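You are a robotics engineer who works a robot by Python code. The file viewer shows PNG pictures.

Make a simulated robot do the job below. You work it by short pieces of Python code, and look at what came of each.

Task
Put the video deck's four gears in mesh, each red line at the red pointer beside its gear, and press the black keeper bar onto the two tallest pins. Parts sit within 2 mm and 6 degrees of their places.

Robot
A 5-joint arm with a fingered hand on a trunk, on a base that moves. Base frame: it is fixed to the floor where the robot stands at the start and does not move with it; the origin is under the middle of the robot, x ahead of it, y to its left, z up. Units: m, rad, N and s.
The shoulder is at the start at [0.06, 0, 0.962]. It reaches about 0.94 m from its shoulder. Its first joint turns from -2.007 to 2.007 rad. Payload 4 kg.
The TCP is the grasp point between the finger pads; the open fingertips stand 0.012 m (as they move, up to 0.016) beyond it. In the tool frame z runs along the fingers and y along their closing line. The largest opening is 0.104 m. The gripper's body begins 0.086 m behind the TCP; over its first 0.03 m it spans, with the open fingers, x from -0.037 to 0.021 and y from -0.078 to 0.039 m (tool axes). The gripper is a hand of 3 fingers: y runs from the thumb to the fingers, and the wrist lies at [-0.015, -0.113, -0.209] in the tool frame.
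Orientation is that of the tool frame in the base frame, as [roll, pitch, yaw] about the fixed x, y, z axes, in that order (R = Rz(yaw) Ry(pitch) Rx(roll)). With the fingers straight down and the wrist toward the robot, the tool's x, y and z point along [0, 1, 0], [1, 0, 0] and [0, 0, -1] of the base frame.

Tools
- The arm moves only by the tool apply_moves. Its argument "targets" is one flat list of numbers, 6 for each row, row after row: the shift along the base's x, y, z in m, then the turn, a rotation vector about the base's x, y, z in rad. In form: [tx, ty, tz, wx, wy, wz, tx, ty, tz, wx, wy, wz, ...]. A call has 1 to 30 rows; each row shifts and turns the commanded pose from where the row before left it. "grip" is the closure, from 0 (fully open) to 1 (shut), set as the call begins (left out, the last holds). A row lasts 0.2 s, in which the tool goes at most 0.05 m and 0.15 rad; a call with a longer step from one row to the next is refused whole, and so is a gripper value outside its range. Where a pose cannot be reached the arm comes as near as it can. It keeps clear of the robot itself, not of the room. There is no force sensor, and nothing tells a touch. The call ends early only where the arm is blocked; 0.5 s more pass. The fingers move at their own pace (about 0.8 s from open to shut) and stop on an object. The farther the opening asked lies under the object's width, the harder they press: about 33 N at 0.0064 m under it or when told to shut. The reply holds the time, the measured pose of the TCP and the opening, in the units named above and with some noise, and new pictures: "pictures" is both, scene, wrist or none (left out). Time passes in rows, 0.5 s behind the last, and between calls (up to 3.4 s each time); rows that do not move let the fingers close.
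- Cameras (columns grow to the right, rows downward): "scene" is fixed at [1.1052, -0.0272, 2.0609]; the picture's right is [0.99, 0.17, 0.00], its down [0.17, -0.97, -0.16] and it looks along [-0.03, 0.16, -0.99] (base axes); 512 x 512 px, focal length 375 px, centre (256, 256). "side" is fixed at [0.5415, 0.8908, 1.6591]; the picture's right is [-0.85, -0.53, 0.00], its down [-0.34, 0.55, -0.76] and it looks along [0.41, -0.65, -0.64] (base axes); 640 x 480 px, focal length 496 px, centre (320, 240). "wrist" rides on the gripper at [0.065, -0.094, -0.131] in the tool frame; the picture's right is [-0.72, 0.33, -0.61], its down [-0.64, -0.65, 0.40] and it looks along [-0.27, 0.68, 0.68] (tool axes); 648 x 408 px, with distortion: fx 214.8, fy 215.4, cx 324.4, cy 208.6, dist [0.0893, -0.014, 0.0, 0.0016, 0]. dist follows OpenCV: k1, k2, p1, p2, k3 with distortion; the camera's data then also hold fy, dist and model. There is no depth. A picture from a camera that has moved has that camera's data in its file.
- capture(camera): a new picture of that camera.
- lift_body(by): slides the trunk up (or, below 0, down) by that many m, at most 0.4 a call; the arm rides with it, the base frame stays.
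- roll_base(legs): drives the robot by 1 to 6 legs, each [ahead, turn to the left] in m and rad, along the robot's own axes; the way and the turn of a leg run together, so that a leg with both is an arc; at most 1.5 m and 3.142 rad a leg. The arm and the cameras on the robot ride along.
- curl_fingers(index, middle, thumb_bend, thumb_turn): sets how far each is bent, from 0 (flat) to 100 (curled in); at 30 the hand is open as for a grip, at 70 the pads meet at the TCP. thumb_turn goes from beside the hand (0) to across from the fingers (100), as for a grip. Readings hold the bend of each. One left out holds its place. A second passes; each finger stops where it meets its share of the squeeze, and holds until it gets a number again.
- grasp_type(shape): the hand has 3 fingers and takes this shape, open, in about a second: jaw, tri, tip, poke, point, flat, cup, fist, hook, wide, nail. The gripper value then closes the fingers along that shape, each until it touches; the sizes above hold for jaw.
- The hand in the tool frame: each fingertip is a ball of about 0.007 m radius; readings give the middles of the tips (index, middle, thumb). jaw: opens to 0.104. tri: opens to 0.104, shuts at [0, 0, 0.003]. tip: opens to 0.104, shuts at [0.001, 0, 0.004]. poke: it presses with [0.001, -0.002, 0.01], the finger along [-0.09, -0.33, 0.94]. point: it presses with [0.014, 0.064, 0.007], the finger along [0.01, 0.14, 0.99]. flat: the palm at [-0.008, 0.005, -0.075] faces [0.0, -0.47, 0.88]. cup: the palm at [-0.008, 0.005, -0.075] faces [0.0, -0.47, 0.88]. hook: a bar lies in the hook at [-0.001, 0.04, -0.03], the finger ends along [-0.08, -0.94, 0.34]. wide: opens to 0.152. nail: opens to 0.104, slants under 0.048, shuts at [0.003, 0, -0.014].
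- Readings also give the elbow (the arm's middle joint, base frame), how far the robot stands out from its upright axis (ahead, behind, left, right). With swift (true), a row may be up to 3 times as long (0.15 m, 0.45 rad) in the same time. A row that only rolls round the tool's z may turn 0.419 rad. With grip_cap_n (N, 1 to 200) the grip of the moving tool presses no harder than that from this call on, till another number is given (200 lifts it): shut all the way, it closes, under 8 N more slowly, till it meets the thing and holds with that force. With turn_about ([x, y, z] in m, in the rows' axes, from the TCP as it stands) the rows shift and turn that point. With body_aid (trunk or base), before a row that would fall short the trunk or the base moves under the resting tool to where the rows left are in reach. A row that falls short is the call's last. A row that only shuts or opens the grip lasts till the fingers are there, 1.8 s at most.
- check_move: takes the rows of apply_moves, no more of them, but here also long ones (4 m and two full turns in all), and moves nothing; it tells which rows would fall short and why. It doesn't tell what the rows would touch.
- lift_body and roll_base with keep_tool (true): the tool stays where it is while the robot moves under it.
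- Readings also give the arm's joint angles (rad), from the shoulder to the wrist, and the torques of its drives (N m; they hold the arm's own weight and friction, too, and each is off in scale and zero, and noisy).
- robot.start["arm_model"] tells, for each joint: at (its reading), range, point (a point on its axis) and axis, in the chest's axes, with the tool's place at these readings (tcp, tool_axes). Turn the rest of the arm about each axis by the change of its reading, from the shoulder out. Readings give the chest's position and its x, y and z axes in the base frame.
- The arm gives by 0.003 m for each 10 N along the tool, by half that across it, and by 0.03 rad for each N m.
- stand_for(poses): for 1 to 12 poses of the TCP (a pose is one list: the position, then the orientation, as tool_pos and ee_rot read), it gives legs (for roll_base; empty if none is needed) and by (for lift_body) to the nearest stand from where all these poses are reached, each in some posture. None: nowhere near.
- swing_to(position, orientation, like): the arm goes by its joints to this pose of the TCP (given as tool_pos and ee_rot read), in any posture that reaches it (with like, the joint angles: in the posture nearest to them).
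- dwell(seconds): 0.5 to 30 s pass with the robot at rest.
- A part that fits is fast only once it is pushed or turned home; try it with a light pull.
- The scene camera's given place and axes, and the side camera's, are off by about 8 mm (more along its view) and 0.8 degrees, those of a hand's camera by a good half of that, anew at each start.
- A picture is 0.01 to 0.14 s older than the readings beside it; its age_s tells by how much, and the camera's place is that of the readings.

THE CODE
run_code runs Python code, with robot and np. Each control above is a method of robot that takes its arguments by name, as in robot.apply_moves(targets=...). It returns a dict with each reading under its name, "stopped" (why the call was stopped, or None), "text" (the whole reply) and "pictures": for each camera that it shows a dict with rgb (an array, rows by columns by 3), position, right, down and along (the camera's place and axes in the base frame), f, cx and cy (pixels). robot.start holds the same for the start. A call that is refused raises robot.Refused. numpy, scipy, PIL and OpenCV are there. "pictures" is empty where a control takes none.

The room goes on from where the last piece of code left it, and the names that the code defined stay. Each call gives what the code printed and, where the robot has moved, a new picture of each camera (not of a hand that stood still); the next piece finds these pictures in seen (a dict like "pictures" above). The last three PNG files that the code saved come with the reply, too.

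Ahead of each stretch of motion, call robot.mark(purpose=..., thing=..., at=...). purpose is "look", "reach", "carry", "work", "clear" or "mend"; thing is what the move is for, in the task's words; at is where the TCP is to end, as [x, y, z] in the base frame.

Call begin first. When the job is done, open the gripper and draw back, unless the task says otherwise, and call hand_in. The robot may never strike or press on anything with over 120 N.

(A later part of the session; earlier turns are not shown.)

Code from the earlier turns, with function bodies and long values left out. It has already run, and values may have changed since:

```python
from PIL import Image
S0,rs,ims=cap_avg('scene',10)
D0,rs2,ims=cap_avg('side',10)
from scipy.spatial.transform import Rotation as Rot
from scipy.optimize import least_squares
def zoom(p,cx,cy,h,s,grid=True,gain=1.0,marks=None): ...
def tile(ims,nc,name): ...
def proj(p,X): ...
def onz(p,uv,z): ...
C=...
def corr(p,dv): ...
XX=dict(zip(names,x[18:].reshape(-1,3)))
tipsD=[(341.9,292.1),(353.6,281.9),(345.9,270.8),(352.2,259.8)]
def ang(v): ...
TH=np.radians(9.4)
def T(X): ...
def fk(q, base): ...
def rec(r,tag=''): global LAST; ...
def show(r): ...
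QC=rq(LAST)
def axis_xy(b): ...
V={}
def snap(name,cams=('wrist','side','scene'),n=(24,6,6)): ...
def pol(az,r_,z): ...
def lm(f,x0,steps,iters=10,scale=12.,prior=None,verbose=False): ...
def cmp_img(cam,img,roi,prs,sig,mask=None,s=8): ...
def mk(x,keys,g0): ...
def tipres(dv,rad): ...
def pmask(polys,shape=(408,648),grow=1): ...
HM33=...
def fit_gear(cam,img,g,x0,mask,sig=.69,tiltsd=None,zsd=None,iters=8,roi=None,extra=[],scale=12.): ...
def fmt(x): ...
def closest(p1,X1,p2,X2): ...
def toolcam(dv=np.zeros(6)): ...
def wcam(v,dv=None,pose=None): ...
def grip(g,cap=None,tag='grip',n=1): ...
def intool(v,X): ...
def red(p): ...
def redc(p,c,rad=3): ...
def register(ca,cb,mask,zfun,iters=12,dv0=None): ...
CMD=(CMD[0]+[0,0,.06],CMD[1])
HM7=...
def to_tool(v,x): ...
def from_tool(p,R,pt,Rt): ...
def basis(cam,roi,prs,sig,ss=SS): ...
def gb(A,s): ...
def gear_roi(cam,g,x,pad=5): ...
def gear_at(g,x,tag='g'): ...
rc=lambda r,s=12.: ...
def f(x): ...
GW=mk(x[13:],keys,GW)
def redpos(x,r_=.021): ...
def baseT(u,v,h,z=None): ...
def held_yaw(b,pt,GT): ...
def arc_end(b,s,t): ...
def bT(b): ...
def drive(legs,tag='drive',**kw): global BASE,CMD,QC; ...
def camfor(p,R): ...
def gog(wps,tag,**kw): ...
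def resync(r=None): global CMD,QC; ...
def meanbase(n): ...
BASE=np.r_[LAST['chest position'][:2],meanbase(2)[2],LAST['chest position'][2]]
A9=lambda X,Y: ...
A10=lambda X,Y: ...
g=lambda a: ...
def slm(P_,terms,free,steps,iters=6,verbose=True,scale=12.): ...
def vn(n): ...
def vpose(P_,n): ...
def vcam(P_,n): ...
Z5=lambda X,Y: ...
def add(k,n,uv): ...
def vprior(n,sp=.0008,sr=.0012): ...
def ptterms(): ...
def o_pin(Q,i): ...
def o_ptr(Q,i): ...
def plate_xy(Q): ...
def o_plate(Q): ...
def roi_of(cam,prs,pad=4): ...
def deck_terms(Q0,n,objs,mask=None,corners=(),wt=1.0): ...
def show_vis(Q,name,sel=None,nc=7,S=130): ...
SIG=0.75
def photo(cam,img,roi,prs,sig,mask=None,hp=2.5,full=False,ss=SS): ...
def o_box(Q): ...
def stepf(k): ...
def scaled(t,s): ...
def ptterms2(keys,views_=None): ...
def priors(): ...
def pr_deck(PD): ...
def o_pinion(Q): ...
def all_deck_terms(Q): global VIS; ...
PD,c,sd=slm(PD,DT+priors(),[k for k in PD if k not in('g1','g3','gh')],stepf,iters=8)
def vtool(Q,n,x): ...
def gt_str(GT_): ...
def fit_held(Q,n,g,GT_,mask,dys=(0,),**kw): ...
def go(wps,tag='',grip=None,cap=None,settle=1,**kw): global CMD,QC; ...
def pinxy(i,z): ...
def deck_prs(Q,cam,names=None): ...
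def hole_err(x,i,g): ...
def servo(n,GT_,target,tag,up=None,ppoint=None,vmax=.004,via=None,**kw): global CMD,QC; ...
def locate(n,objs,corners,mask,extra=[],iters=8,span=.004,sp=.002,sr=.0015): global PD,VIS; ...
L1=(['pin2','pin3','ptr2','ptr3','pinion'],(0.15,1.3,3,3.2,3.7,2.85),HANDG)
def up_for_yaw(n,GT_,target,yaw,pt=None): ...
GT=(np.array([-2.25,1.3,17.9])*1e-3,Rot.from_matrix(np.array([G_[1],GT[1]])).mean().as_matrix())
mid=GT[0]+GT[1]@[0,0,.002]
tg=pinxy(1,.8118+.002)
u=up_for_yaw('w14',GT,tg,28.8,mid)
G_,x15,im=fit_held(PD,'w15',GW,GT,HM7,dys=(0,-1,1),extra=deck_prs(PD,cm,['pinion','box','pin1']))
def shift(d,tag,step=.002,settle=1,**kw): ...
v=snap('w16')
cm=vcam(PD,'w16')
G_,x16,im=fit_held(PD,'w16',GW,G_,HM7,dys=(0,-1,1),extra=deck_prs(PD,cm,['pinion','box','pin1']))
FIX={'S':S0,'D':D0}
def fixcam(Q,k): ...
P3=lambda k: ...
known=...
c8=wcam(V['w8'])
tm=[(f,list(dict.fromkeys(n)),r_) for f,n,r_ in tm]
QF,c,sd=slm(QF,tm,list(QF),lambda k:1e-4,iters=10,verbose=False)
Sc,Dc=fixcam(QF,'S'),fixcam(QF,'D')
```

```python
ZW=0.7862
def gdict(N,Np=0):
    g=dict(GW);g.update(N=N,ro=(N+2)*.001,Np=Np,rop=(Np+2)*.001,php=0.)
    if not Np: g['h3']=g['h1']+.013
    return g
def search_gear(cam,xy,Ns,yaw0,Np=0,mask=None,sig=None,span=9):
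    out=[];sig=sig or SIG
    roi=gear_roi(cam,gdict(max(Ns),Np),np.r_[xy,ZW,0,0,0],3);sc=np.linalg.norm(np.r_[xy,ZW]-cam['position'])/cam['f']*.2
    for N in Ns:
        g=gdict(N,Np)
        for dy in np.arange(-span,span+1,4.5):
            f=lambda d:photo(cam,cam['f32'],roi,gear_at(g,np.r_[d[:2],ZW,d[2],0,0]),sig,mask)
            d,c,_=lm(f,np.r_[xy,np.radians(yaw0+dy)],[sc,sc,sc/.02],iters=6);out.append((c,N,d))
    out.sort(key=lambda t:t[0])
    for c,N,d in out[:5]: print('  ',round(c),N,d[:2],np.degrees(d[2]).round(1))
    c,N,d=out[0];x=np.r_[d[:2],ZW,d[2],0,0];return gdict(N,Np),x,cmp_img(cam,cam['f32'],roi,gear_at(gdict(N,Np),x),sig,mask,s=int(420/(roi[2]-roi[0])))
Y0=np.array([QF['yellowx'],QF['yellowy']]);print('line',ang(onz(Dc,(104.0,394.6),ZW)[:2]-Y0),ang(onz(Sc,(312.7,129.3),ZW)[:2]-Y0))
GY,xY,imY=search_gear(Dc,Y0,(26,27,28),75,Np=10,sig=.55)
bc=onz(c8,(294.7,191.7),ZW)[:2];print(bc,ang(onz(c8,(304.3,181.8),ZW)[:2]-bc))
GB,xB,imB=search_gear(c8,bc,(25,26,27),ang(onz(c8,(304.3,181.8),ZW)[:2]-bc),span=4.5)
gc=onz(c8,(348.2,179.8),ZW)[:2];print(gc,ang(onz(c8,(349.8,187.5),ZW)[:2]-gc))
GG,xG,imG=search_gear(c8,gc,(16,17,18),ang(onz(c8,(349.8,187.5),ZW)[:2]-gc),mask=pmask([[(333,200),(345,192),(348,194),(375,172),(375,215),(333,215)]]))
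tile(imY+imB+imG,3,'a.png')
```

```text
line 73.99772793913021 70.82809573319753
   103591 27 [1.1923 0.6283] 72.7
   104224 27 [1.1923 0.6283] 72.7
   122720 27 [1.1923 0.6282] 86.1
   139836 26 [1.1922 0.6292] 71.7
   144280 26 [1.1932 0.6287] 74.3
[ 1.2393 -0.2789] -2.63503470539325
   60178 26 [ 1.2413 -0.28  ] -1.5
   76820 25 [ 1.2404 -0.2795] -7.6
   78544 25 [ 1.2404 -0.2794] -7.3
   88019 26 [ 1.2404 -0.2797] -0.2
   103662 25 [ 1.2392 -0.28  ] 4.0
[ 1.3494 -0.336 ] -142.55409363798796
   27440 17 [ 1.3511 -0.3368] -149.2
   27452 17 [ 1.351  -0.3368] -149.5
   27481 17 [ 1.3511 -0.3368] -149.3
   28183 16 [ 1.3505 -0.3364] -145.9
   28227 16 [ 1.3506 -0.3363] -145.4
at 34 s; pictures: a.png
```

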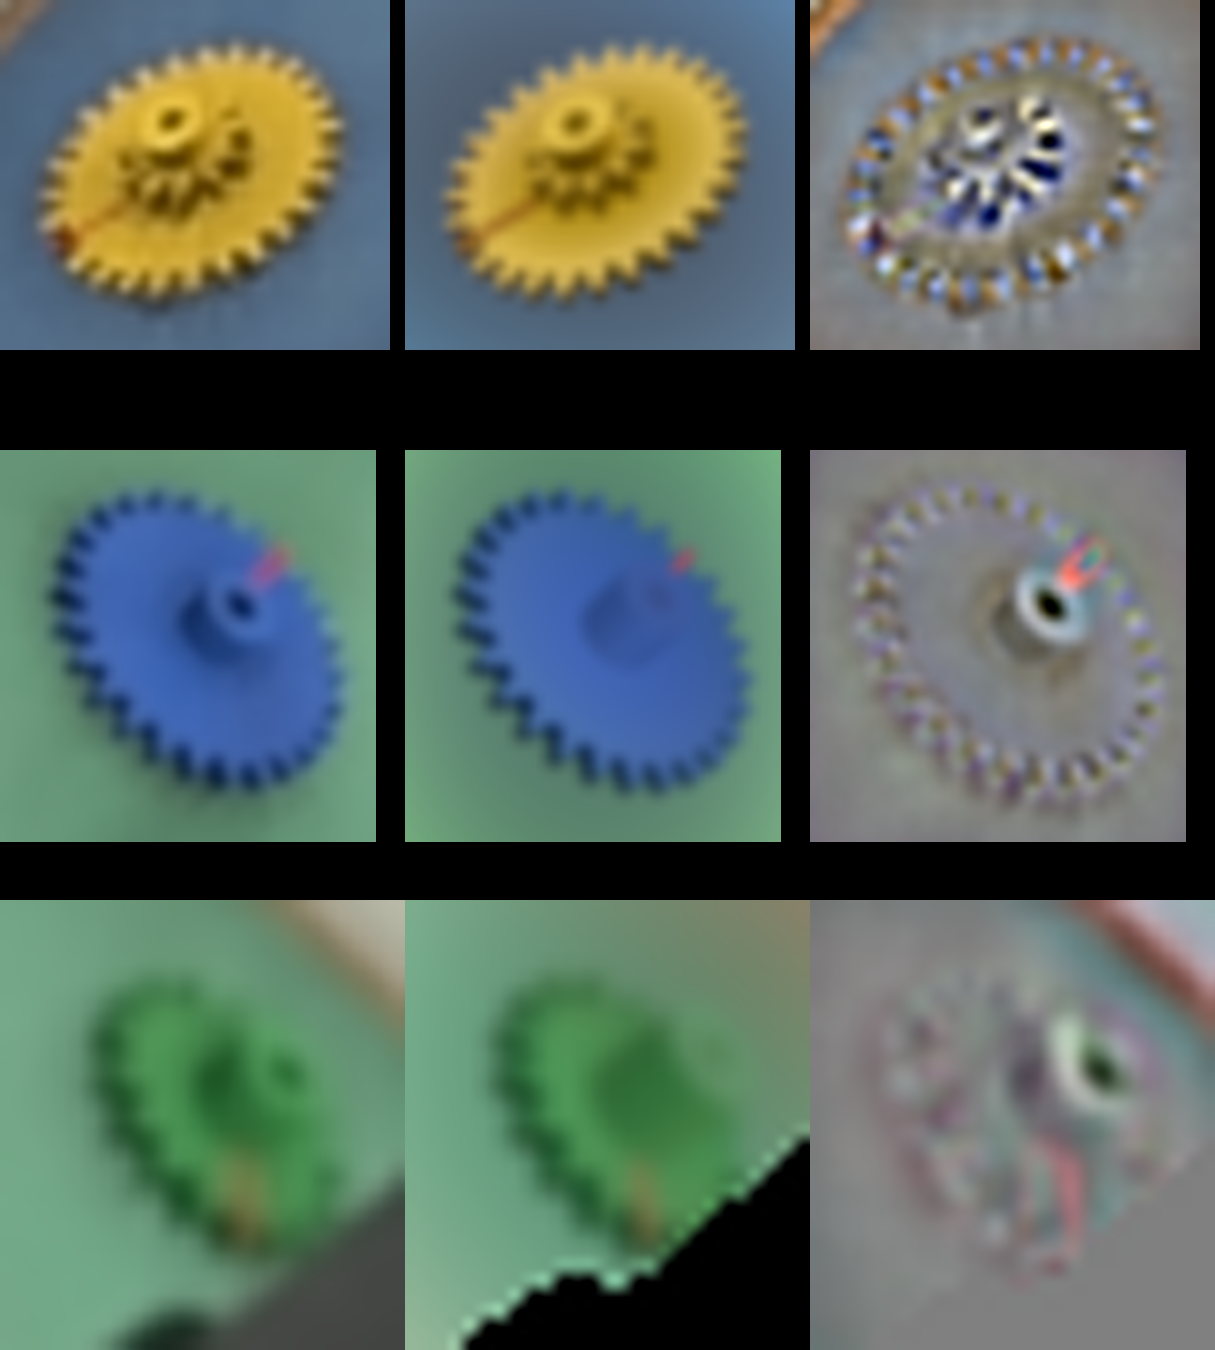

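```python
robot.mark(purpose='clear',thing='white gear',at=[0.918,0.182,0.87])
r=grip(0.825)
r=go([CMD[0]+[0,0,.02],CMD[0]+[.004,-.012,.05]],'w17',atool=CMD[1].T@[0,0,1.],cyl=False,vmax=.02,settle=0)
v=snap('w17');tile([zoom(v['wrist'],275,265,60,8),zoom(v['side'],342,294,24,20)],2,'a.png')
# plan the drive to the table's left end
tY=T(np.r_[xY[:2],0])[:2];axT=tY-0.76*np.array([np.cos(np.radians(-53)),np.sin(np.radians(-53))]);print(tY,axT)
def path_clear(b,legs):
    m=[9,9]
    for s,t in legs:
        for f_ in np.linspace(0,1,40):
            c=bT(arc_end(b,s*f_,t*f_));m[0]=min(m[0],np.hypot(max(.02-c[0],0),max(c[1]-.55,.47-c[1],0)));m[1]=min(m[1],np.hypot(c[0]+.648,max(abs(c[1]+.848)-.02,0)))
        b=arc_end(b,s,t)
    return np.round(m,3),bT(b)
for s in(.7,.8,.9,1.0,1.1):
    o=least_squares(lambda x:T(np.r_[axis_xy(arc_end(arc_end(BASE,s,0),*x)),0])[:2]-axT,[.7,-1.]);print(s,o.x,path_clear(BASE,[(s,0),o.x]))
```

```text
t 35.7 pos [0.9178, 0.1829, 0.8205] T [0.0883 0.0305 0.8205] rot [-3.119, 0.179, 2.862] w 0.0204 stopped None
  q [ 0.822  0.565  1.695  0.236 -0.297] tau [ -0.72 -17.85  -7.54  -0.63   0.04] base [0.6307, -0.4182, 1.872] chest [0.6303, -0.419, 0.9615]
  tips [[0.0062, 0.0188, 0.004], [-0.0111, 0.0168, 0.0036], [0.0001, -0.0177, 0.0013]] [61.0, 62.0, 62.0, 100.0]
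t 37.0 pos [0.9213, 0.1706, 0.8705] T [0.0898 0.0178 0.8705] rot [-3.124, 0.177, 2.845] w 0.019 stopped None
  q [ 0.838  0.469  1.691  0.333 -0.295] tau [ -0.76 -16.42  -8.11  -0.64   0.03] base [0.6307, -0.4182, 1.872] chest [0.6303, -0.4189, 0.9615]
  rows 4 err mm [-1.3  2.2  0.3] by joints [-0.   0.1  0.4] rot [-0.05  0.06 -0.03] tips [[0.0051, 0.016, 0.0037], [-0.0108, 0.0161, 0.0027], [-0.0004, -0.0169, 0.0026]] [63.0, 64.0, 62.0, 100.0]
[0.4319 0.4251] [-0.0255  1.0321]
0.7 [ 0.9156 -1.0185] (array([0.358, 0.472]), array([-0.0717,  0.9939, 39.5439]))
0.8 [ 0.8375 -1.1275] (array([0.387, 0.472]), array([-0.0756,  0.9991, 33.3007]))
0.9 [ 0.7651 -1.2591] (array([0.419, 0.472]), array([-0.0795,  1.006 , 25.7592]))
1.0 [ 0.7004 -1.4197] (array([0.446, 0.472]), array([-0.083,  1.015, 16.558]))
1.1 [ 0.6468 -1.6171] (array([0.446, 0.472]), array([-0.0852,  1.0266,  5.2488]))
at 37 s; pictures: scene, wrist, side, a.png
```

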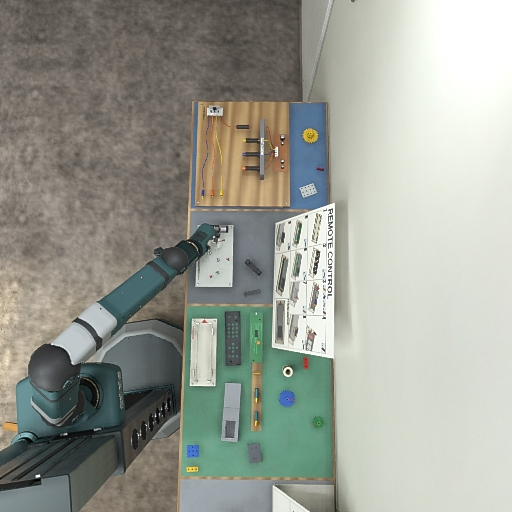

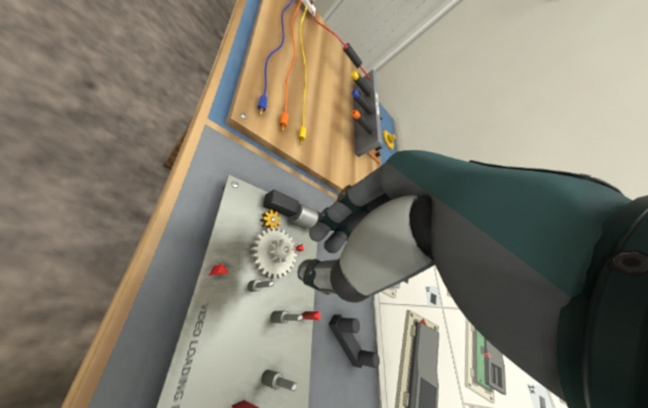

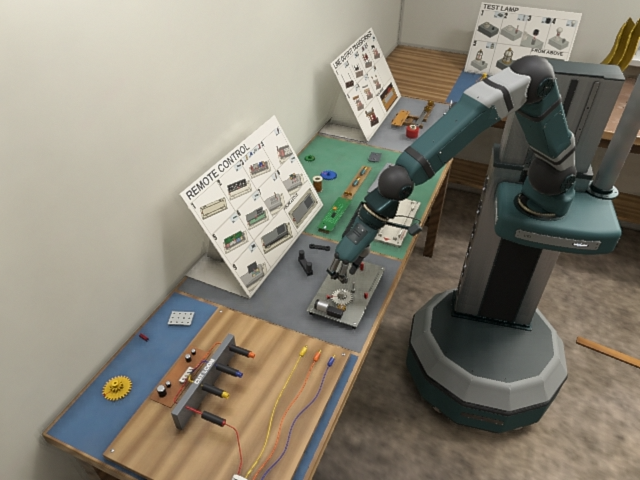

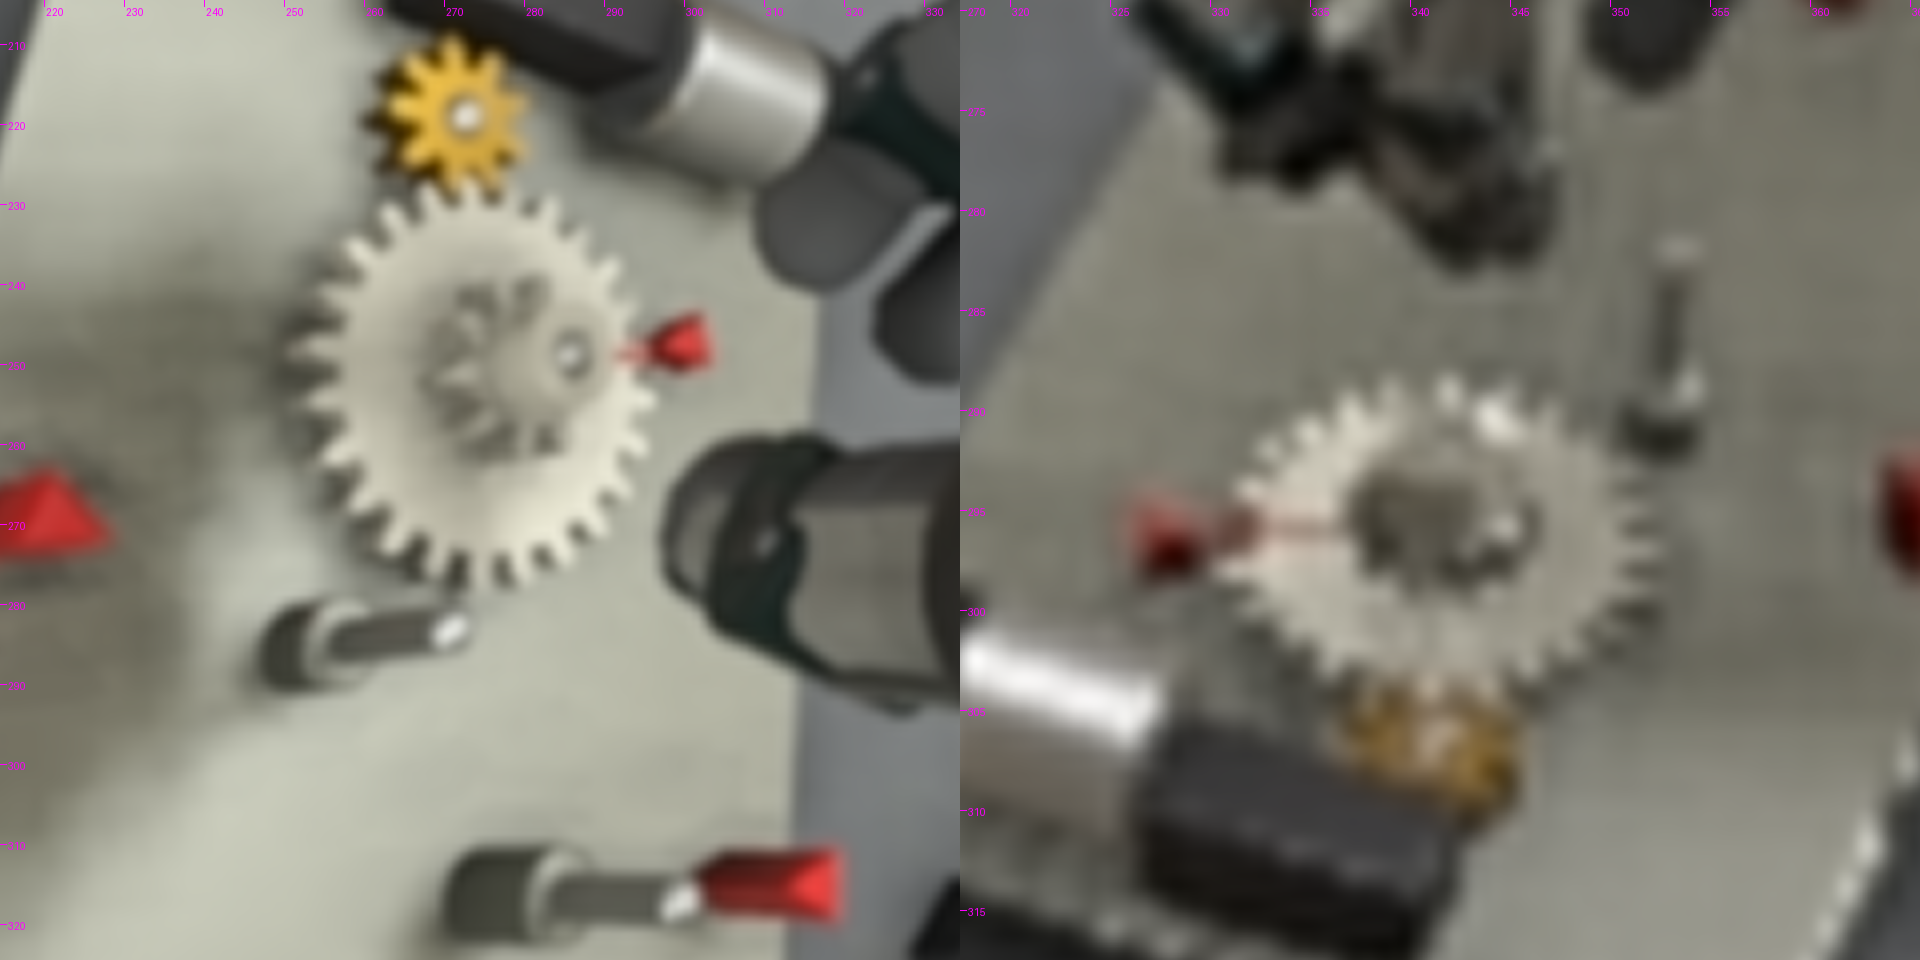

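```python
HAND20=pmask([[(296,272),(299,262),(308,257),(333,258),(322,247),(308,235),(310,224),(330,195),(390,150),(420,148),(470,158),(560,172),(647,200),(647,407),(560,407),(440,272),(360,302),(330,296),(305,286)]])
wm=pmask([[(249,250),(260,230),(275,226),(294,236),(299,258),(290,278),(272,280),(254,266)]])
locate('w17',['pin2','pin3','pin4','ptr2','ptr3','pinion'],(3,3.2,3.7,2.85),HAND20*wm);cm=vcam(PD,'w17')
xW,c,sd,im=fit_gear(cm,cm['f32'],GW,np.r_[pinxy(1,.8046),np.radians(28.5),0,0],HAND20,sig=SIG,extra=deck_prs(PD,cm,['pinion','box','ptr1']));print(fmt(xW),hole_err(xW,1,GW))
robot.mark(purpose='reach',thing='yellow gear',at=[1.192,0.628,0.804])
r=go([pol(97.9-72,.52,.925)],'tuck',grip=0.68,settle=0)
s=.9;o=least_squares(lambda x:T(np.r_[axis_xy(arc_end(arc_end(BASE,s,0),*x)),0])[:2]-axT,[.7,-1.]);LEGY=[(s,0),tuple(o.x)]
r=drive(LEGY)
v=snap('y0');Image.fromarray(v['wrist']['rgb']).resize((1296,816),Image.LANCZOS).save('a.png')
```

```text
w17 cam corr [-1.57  2.69  0.58  0.77  0.22  1.26] 367819
xyz [0.9235 0.1829 0.8045] yaw 27.42 tilt [-0.23  0.06] (array([0.2973, 0.0681]), np.float64(-21.974749344719996))
t 39.2 pos [1.0359, -0.0589, 0.925] T [ 0.1654 -0.2273  0.925 ] rot [3.138, -0.002, 2.157] w 0.0308 stopped None
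  q [1.283 0.141 1.993 0.358 0.003] tau [ -0.59 -11.34  -8.28  -0.66   0.  ] base [0.6306, -0.4182, 1.872] chest [0.6303, -0.419, 0.9615]
  rows 8 err mm [-0.9  2.2  0. ] by joints [-1.6  0.7  0.7] rot [ 0.2  -0.12  0.02] tips [[0.0059, 0.0239, 0.0038], [-0.0108, 0.0235, 0.0035], [-0.0006, -0.0256, 0.0029]] [57.0, 58.0, 58.0, 100.0]
t 48.0 pos [1.056, 0.8209, 0.9269] T [0.3289 0.6374 0.9269] rot [3.138, 0.0, 0.879] w 0.0308 stopped None
  q [1.285 0.141 1.993 0.358 0.002] tau [ -1.   -11.76  -8.07  -0.74   0.02] base [0.5989, 1.1063, 0.593] chest [0.5967, 1.1039, 0.9611]
  expected [-0.0795  1.006  25.7592] chest [-0.078   0.9916 24.6015] from tool [-0.0778  0.9937 24.6789] ['cut short: leg 2'] [[0.0059, 0.0239, 0.0038], [-0.0108, 0.0235, 0.0035], [-0.0006, -0.0256, 0.0029]]
at 48 s; pictures: scene, wrist, side, a.png
```

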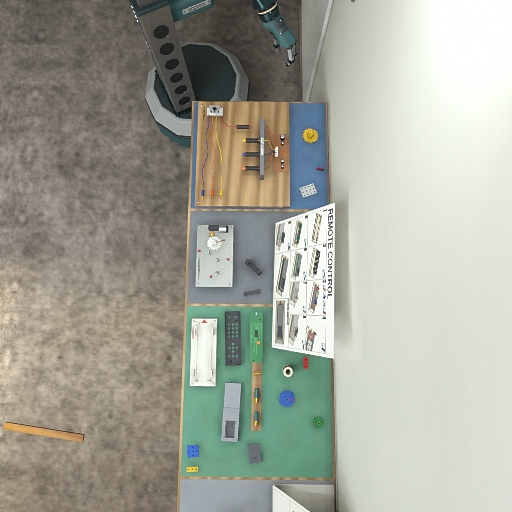

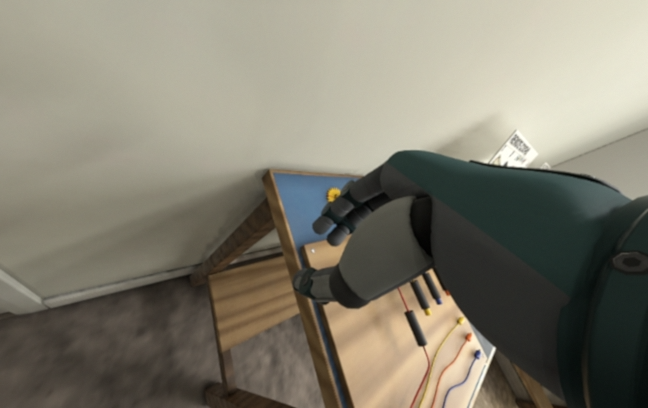

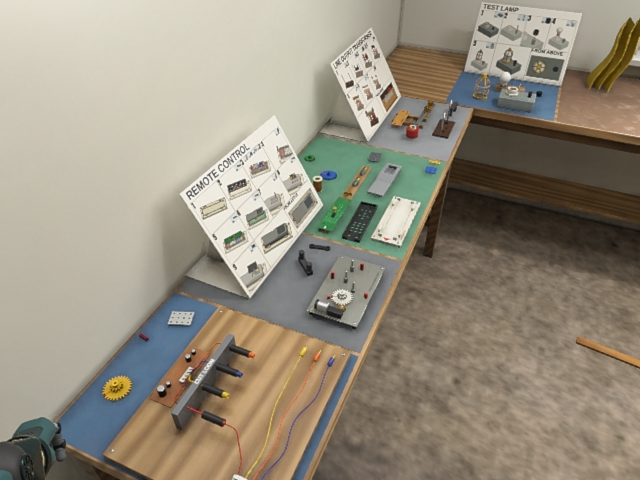

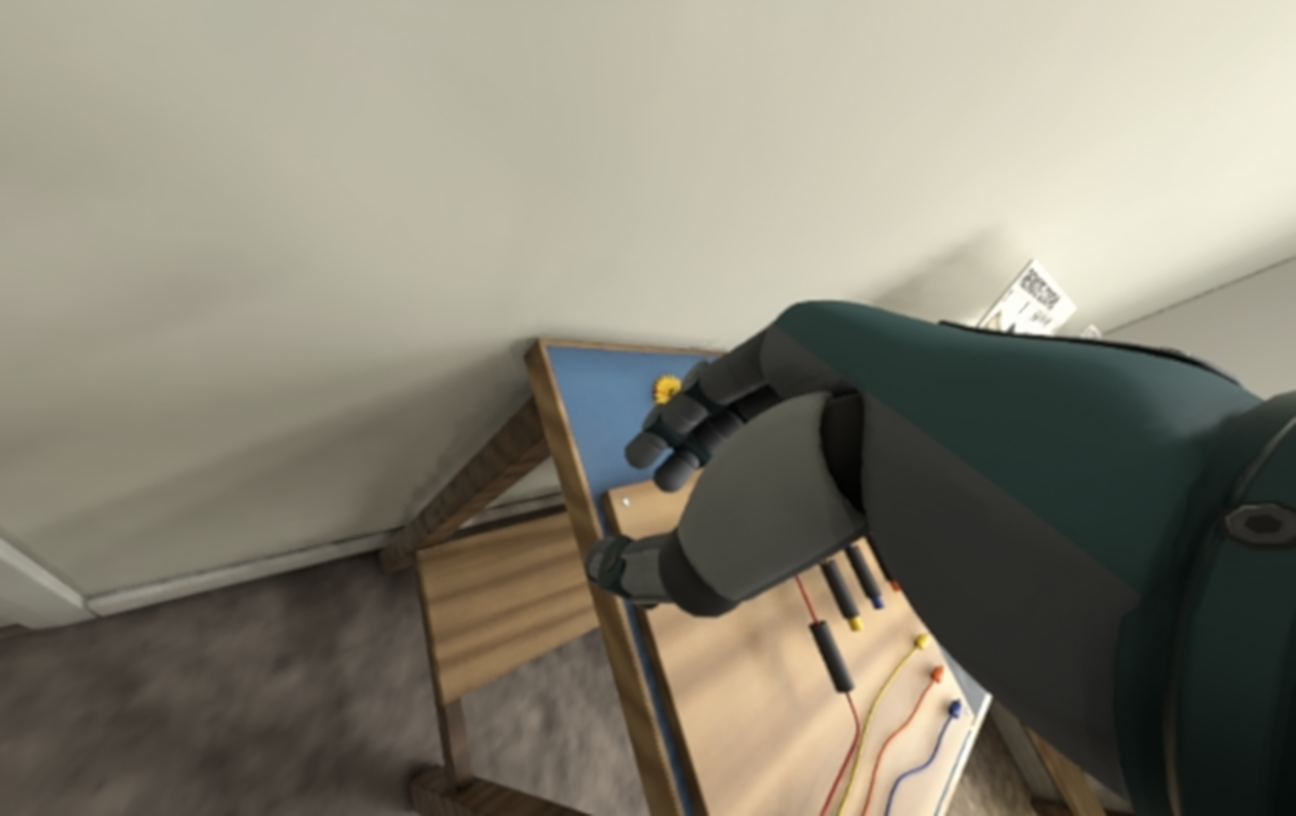

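```python
cy0=wcam(V['y0']);print('table back',T(onz(cy0,[(269,170),(350,175)],.781)),'skirting',T(onz(cy0,[(50,307),(180,279)],0)))
def azr(X): c=axis_xy(BASE);d=np.asarray(X)[:2]-c;return ang(d)-np.degrees(TH),np.linalg.norm(d)
az,r_=azr(xY);print(az,r_)
r=go([pol(az-1.2,r_-.045,.838)],'y1',vmax=.04)
BASE=np.r_[r['chest position'][:2],np.arctan2(r['chest axes'][0][1],r['chest axes'][0][0]),r['chest position'][2]];resync()
v=snap('y1');cm=wcam(v);u=proj(cm,xY[:3])[0];tile([zoom(v['wrist'],*u,45,10),zoom(v['side'],110,385,45,10)],2,'a.png')
```

```text
table back [[0.4952 0.5565 0.781 ]
 [0.4925 0.3418 0.781 ]] skirting [[0.4961 0.864  0.    ]
 [0.4754 0.5655 0.    ]]
-52.40682208760748 0.7464677499957296
t 50.1 pos [1.1503, 0.651, 0.8376] T [0.3942 0.4544 0.8376] rot [3.138, -0.006, 0.774] w 0.0308 stopped None
  q [1.384 0.747 1.33  0.417 0.007] tau [ -1.27 -21.13  -8.41  -0.68  -0.02] base [0.5989, 1.1063, 0.593] chest [0.5967, 1.1038, 0.9611]
  rows 8 err mm [ 1.   2.6 -0.4] by joints [ 0.6  2.2 -1.6] rot [ 0.1  -0.23 -0.17] tips [[0.0059, 0.0239, 0.0038], [-0.0108, 0.0235, 0.0035], [-0.0006, -0.0256, 0.0029]] [57.0, 58.0, 58.0, 100.0]
at 50 s; pictures: scene, wrist, side, a.png
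```

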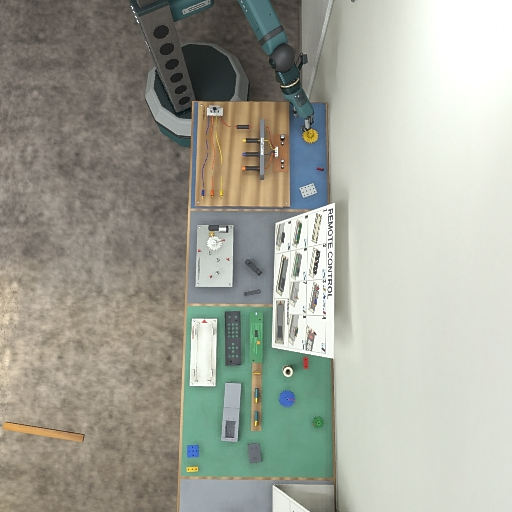

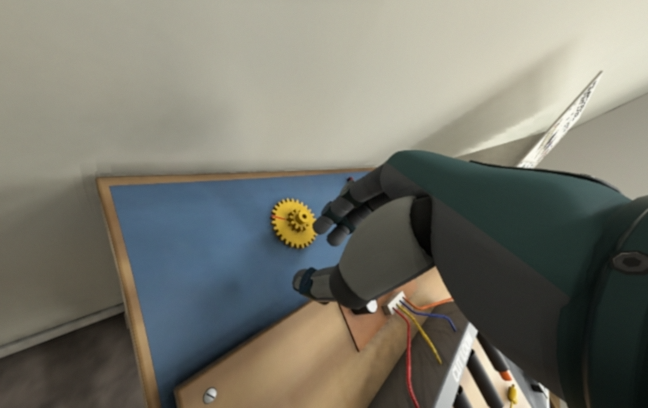

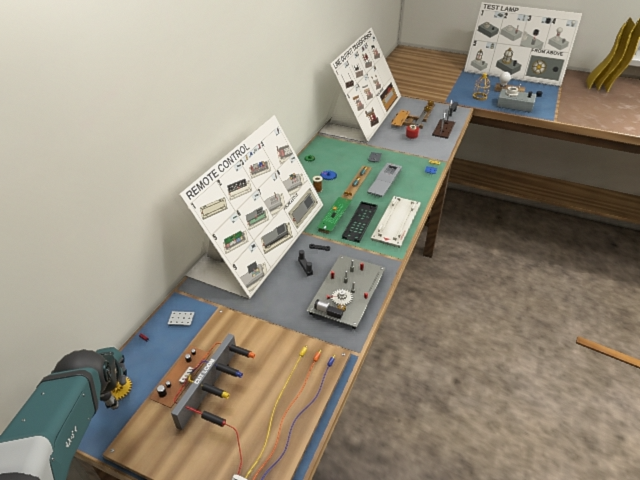

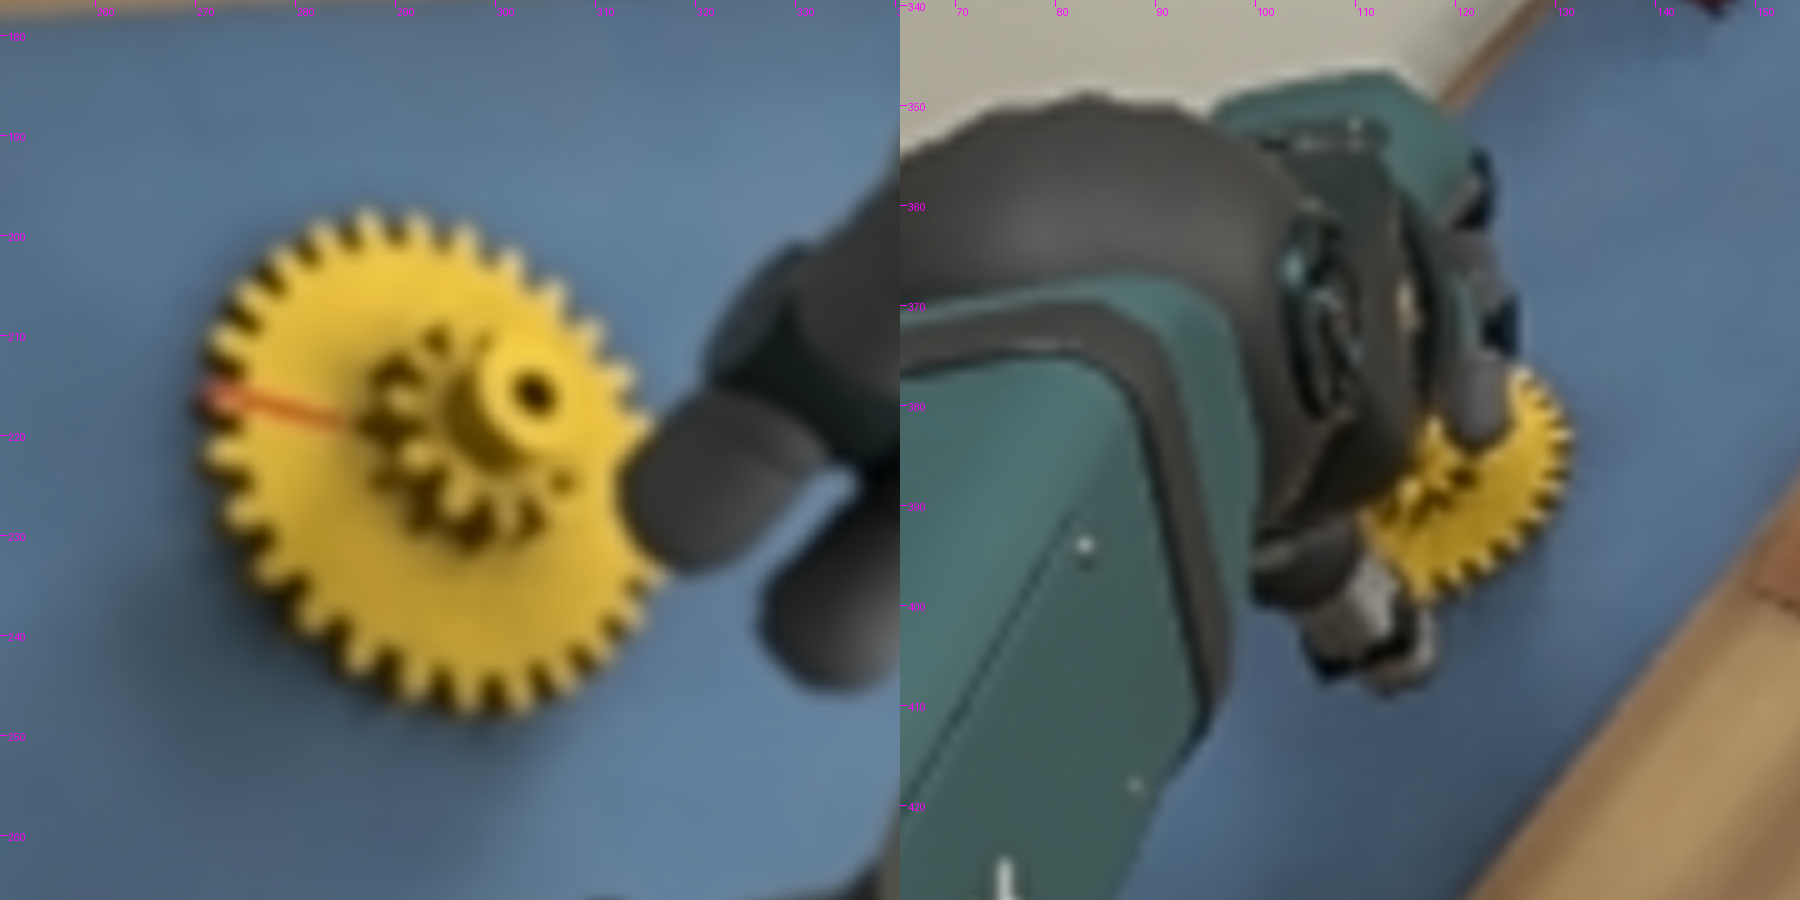

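```python
GY=gdict(27,11)
def fit_free(n,g,x0,mask,keys=(),tiltsd=.004,**kw):
    cm=vcam(PD,n);roi=gear_roi(cm,g,x0);keys=list(keys);x0=np.array(x0,float)
    f=lambda x:photo(cm,cm['f32'],roi,gear_at(mk(x[6:],keys,g),x[:6]),SIG,mask)
    x,c,sd=lm(f,np.r_[x0,[g[k] for k in keys]],np.r_[[1.5e-4]*3,.005,.006,.006,[.015 if k=='php' else 1.5e-4 for k in keys]],iters=12,prior=lambda x:x[4:6]/tiltsd*30)
    g=mk(x[6:],keys,g);print(n,round(c),fmt(x),{k:round(g[k]*1e3,2) for k in keys});return g,x[:6],cmp_img(cm,cm['f32'],roi,gear_at(g,x[:6]),SIG,mask,s=int(500/(roi[2]-roi[0])))
cm=vcam(PD,'y1');xy0=onz(cm,(303.0,215.8),.8014);print(xy0)
GY,xY1,im=fit_free('y1',GY,np.r_[xy0[:2],ZW,xY[3],0,0],HM33,keys=['h2','h3','php','rh'])
tile(im,3,'a.png')
```

```text
[1.1934 0.6281 0.8014]
y1 136969 xyz [1.1931 0.6273 0.7858] yaw 72.77 tilt [-0.04  0.05] {'h2': np.float64(12.12), 'h3': np.float64(20.1), 'php': np.float64(-2.47), 'rh': np.float64(6.65)}
at 50 s; pictures: a.png
```

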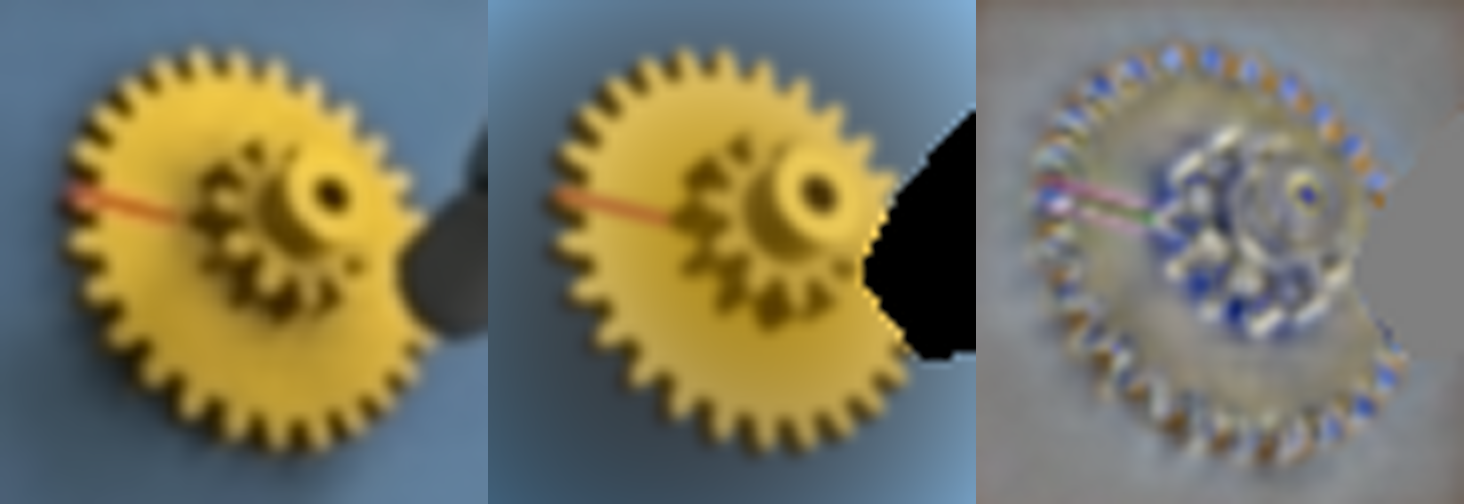

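```python
PT=np.array([-0.0025,0.0007,0.0]);hub=xY1[:3]+[0,0,.016]
r=go([hub+[-.012,.010,.026],hub+[0,0,.019]],'y2',ptool=PT,cyl=False,vmax=.02,cap=6)
v=snap('y2');_,xY2,im=fit_free('y2',GY,xY1,HM33);tile(im,3,'a.png')
print('in tool',vtool(PD,'y2',xY2)[0]*1e3,'cmd',CMD[0],'fk',vpose(PD,'y2')[0])
```

```text
t 51.3 pos [1.1963, 0.6293, 0.8239] T [0.436  0.4255 0.8239] rot [-3.138, 0.004, 0.807] w 0.0308 stopped None
  q [ 1.361  0.923  1.047  0.529 -0.005] tau [ -1.17 -23.37  -8.23  -0.79   0.08] base [0.5989, 1.1063, 0.593] chest [0.5968, 1.1038, 0.9611]
  rows 5 err mm [ 1.9 -0.2  3.1] by joints [-0.1 -0.6  2.2] rot [0.01 0.26 0.21] tips [[0.0059, 0.0239, 0.0038], [-0.0108, 0.0235, 0.0035], [-0.0006, -0.0256, 0.0029]] [57.0, 58.0, 58.0, 100.0]
y2 160649 xyz [1.1931 0.6272 0.7855] yaw 72.61 tilt [ 0.11 -0.01] {}
in tool [-1.9916  0.5251 37.4756] cmd [1.1944 0.6295 0.8208] fk [1.1943 0.629  0.823 ]
at 51 s; pictures: scene, wrist, side, a.png
```

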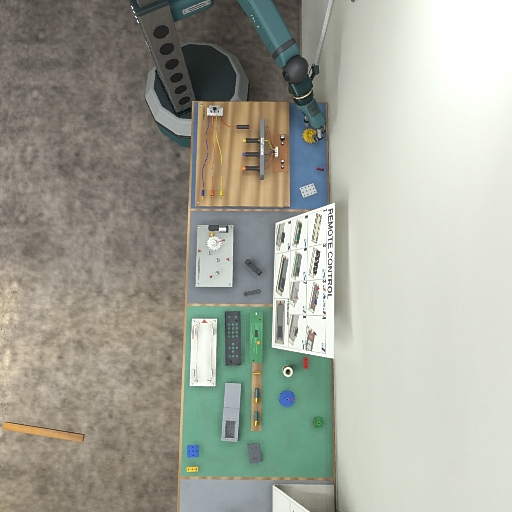

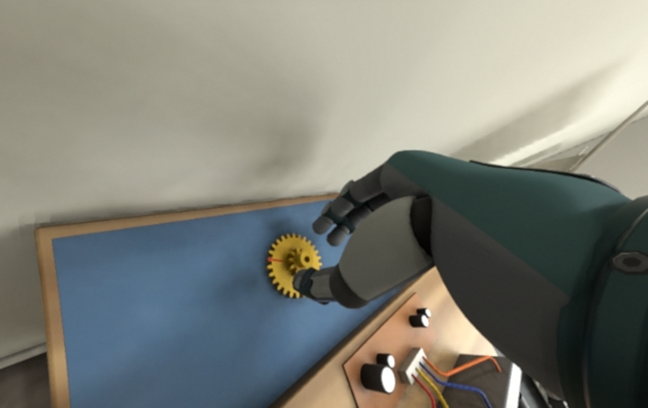

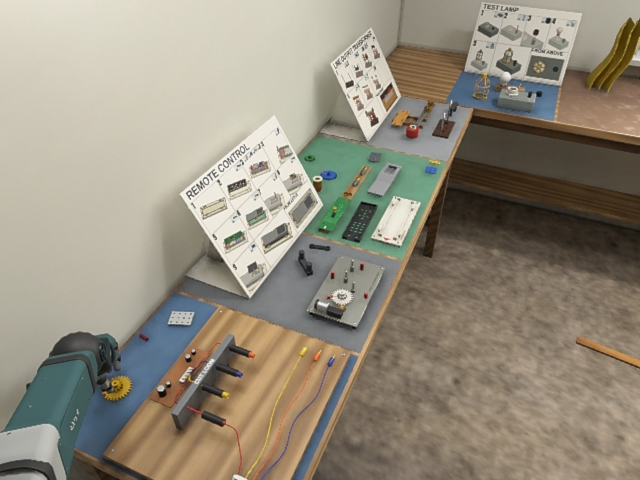

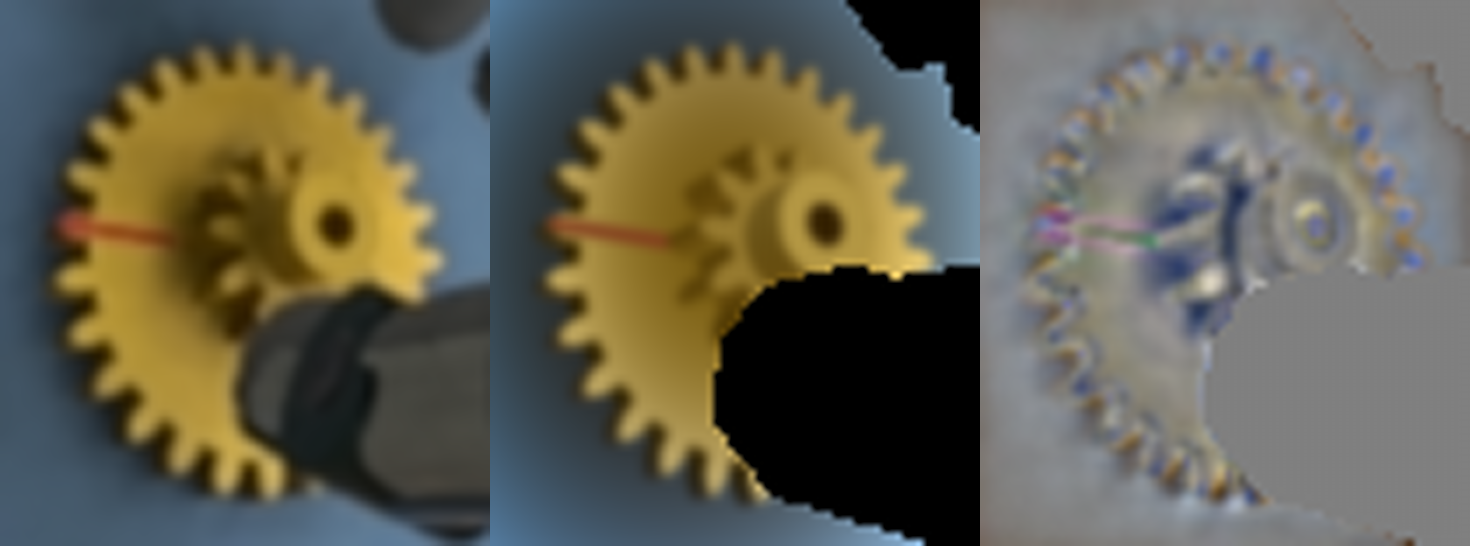

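```python
gt=vtool(PD,'y2',xY2)[0];d=CMD[1]@(gt-np.array([-.0025,.0006,.0175]));print(d)
r=go([CMD[0]+d],'y3',cyl=False,vmax=.008)
v=snap('y3');_,xY3,im=fit_free('y3',GY,xY2,HM33);print('in tool',vtool(PD,'y3',xY3)[0]*1e3)
def curl(tag='curl',**kw):
    r=rec(robot.curl_fingers(**kw),tag);show(r);print('  tips',r['fingertips'],r['bend']);return r
gt=vtool(PD,'y3',xY3)[0]
if np.abs(gt-[-.0025,.0006,.0175]).max()<.0013:
    r=curl(index=68,middle=68,thumb_bend=76)
    v=snap('y4')
tile([zoom(V['y3']['wrist'],305,255,45,9),zoom(v['wrist'],305,255,45,9)],2,'a.png')
```

```text
[ 0.0003  0.0004 -0.02  ]
t 52.5 pos [1.1952, 0.629, 0.8045] T [0.4349 0.4253 0.8045] rot [-3.14, 0.004, 0.805] w 0.0308 stopped None
  q [ 1.361  0.944  1.066  0.487 -0.007] tau [ -0.84 -22.92  -8.02  -0.81   0.  ] base [0.5989, 1.1063, 0.593] chest [0.5967, 1.1039, 0.9611]
  rows 5 err mm [ 0.5 -1.   3.7] by joints [-0.8 -0.8  2.6] rot [-0.12  0.23  0.26] tips [[0.0059, 0.0239, 0.0038], [-0.0108, 0.0235, 0.0035], [-0.0006, -0.0256, 0.0029]] [57.0, 58.0, 58.0, 100.0]
y3 157003 xyz [1.1931 0.6274 0.7851] yaw 72.93 tilt [0.01 0.01] {}
in tool [-1.8144  0.6834 18.3271]
t 53.8 pos [1.1952, 0.629, 0.8048] T [0.4349 0.4253 0.8048] rot [-3.14, 0.004, 0.805] w 0.0125 stopped None
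  q [ 1.361  0.944  1.066  0.487 -0.007] tau [ -0.91 -22.89  -8.35  -0.77   0.04] base [0.5989, 1.1063, 0.593] chest [0.5967, 1.1039, 0.9611]
  tips [[0.0078, 0.0174, 0.0047], [-0.0115, 0.0172, 0.005], [0.0009, -0.0088, 0.0008]] [61.0, 62.0, 63.0, 100.0]
at 54 s; pictures: scene, wrist, side, a.png
```

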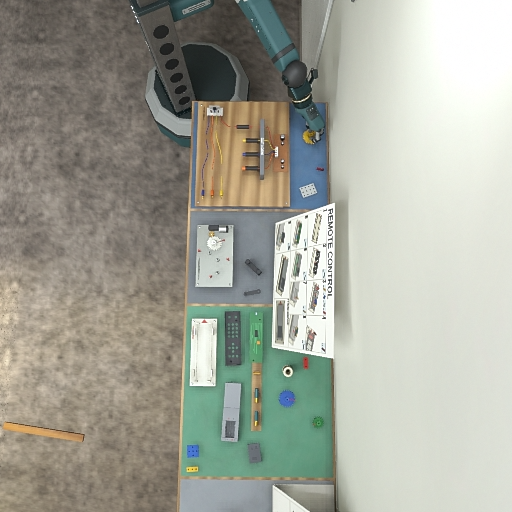

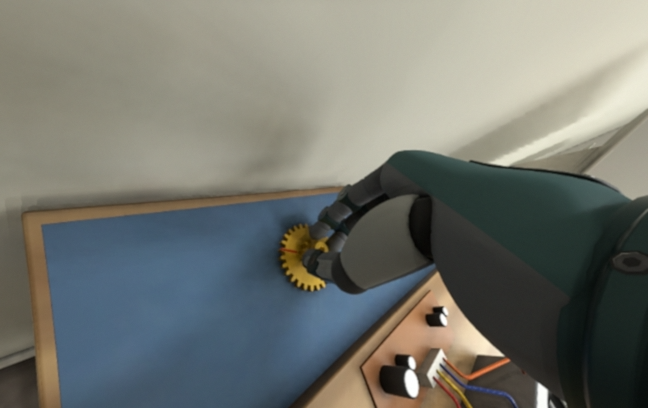

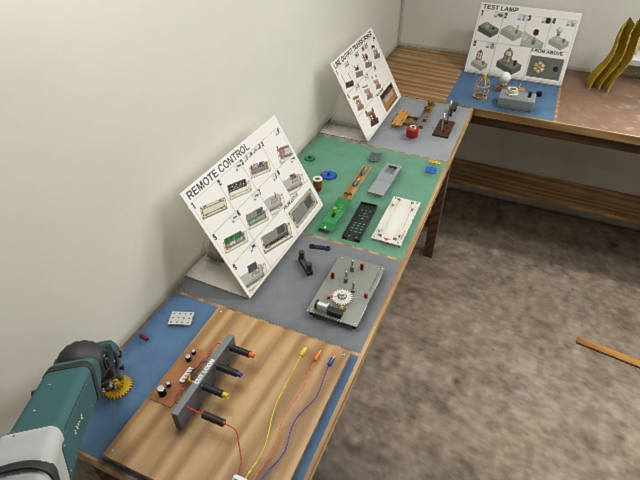

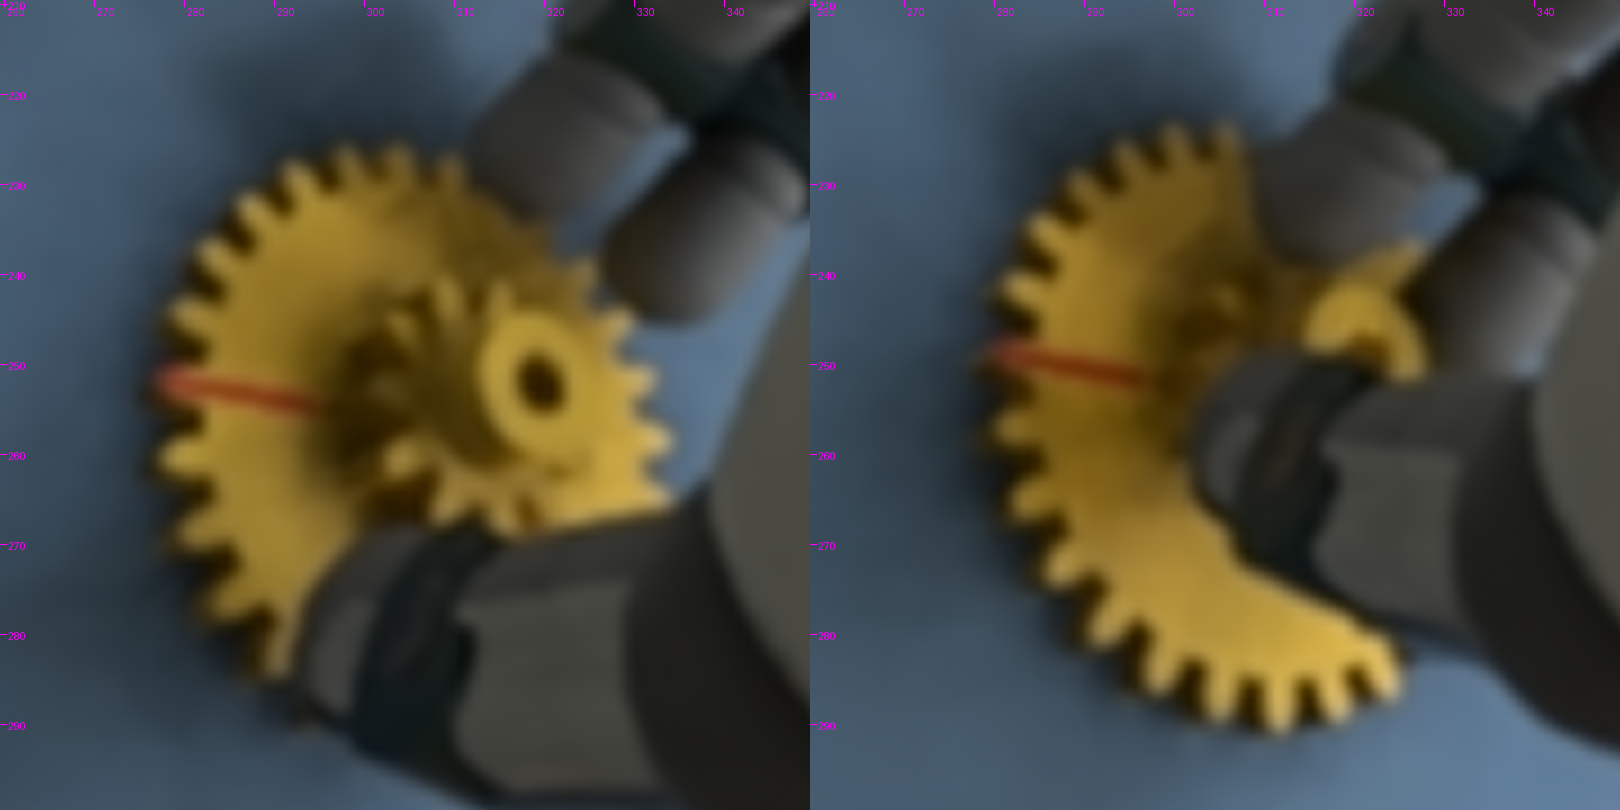

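```python
HMy4=pmask([[(301,260),(303,251),(311,247),(322,249),(328,250),(326,240),(316,241),(308,236),(308,226),(318,218),(330,200),(380,170),(420,200),(420,320),(335,281),(322,279),(307,272)]])
xx=xY3.copy();xx[:3]+=CMD[1]@[-.0005,.0035,0]
_,xY4,im=fit_free('y4',GY,xx,HMy4,tiltsd=.05);print(gt_str(vtool(PD,'y4',xY4)));tile(im,3,'a.png')
```

```text
y4 147034 xyz [1.1952 0.6247 0.7851] yaw 72.54 tilt [-0.47  0.  ] {}
tool xyz [-2.27  4.03 18.36] yaw 26.22 tilt [-0.41  0.1 ]
at 54 s; pictures: a.png
```

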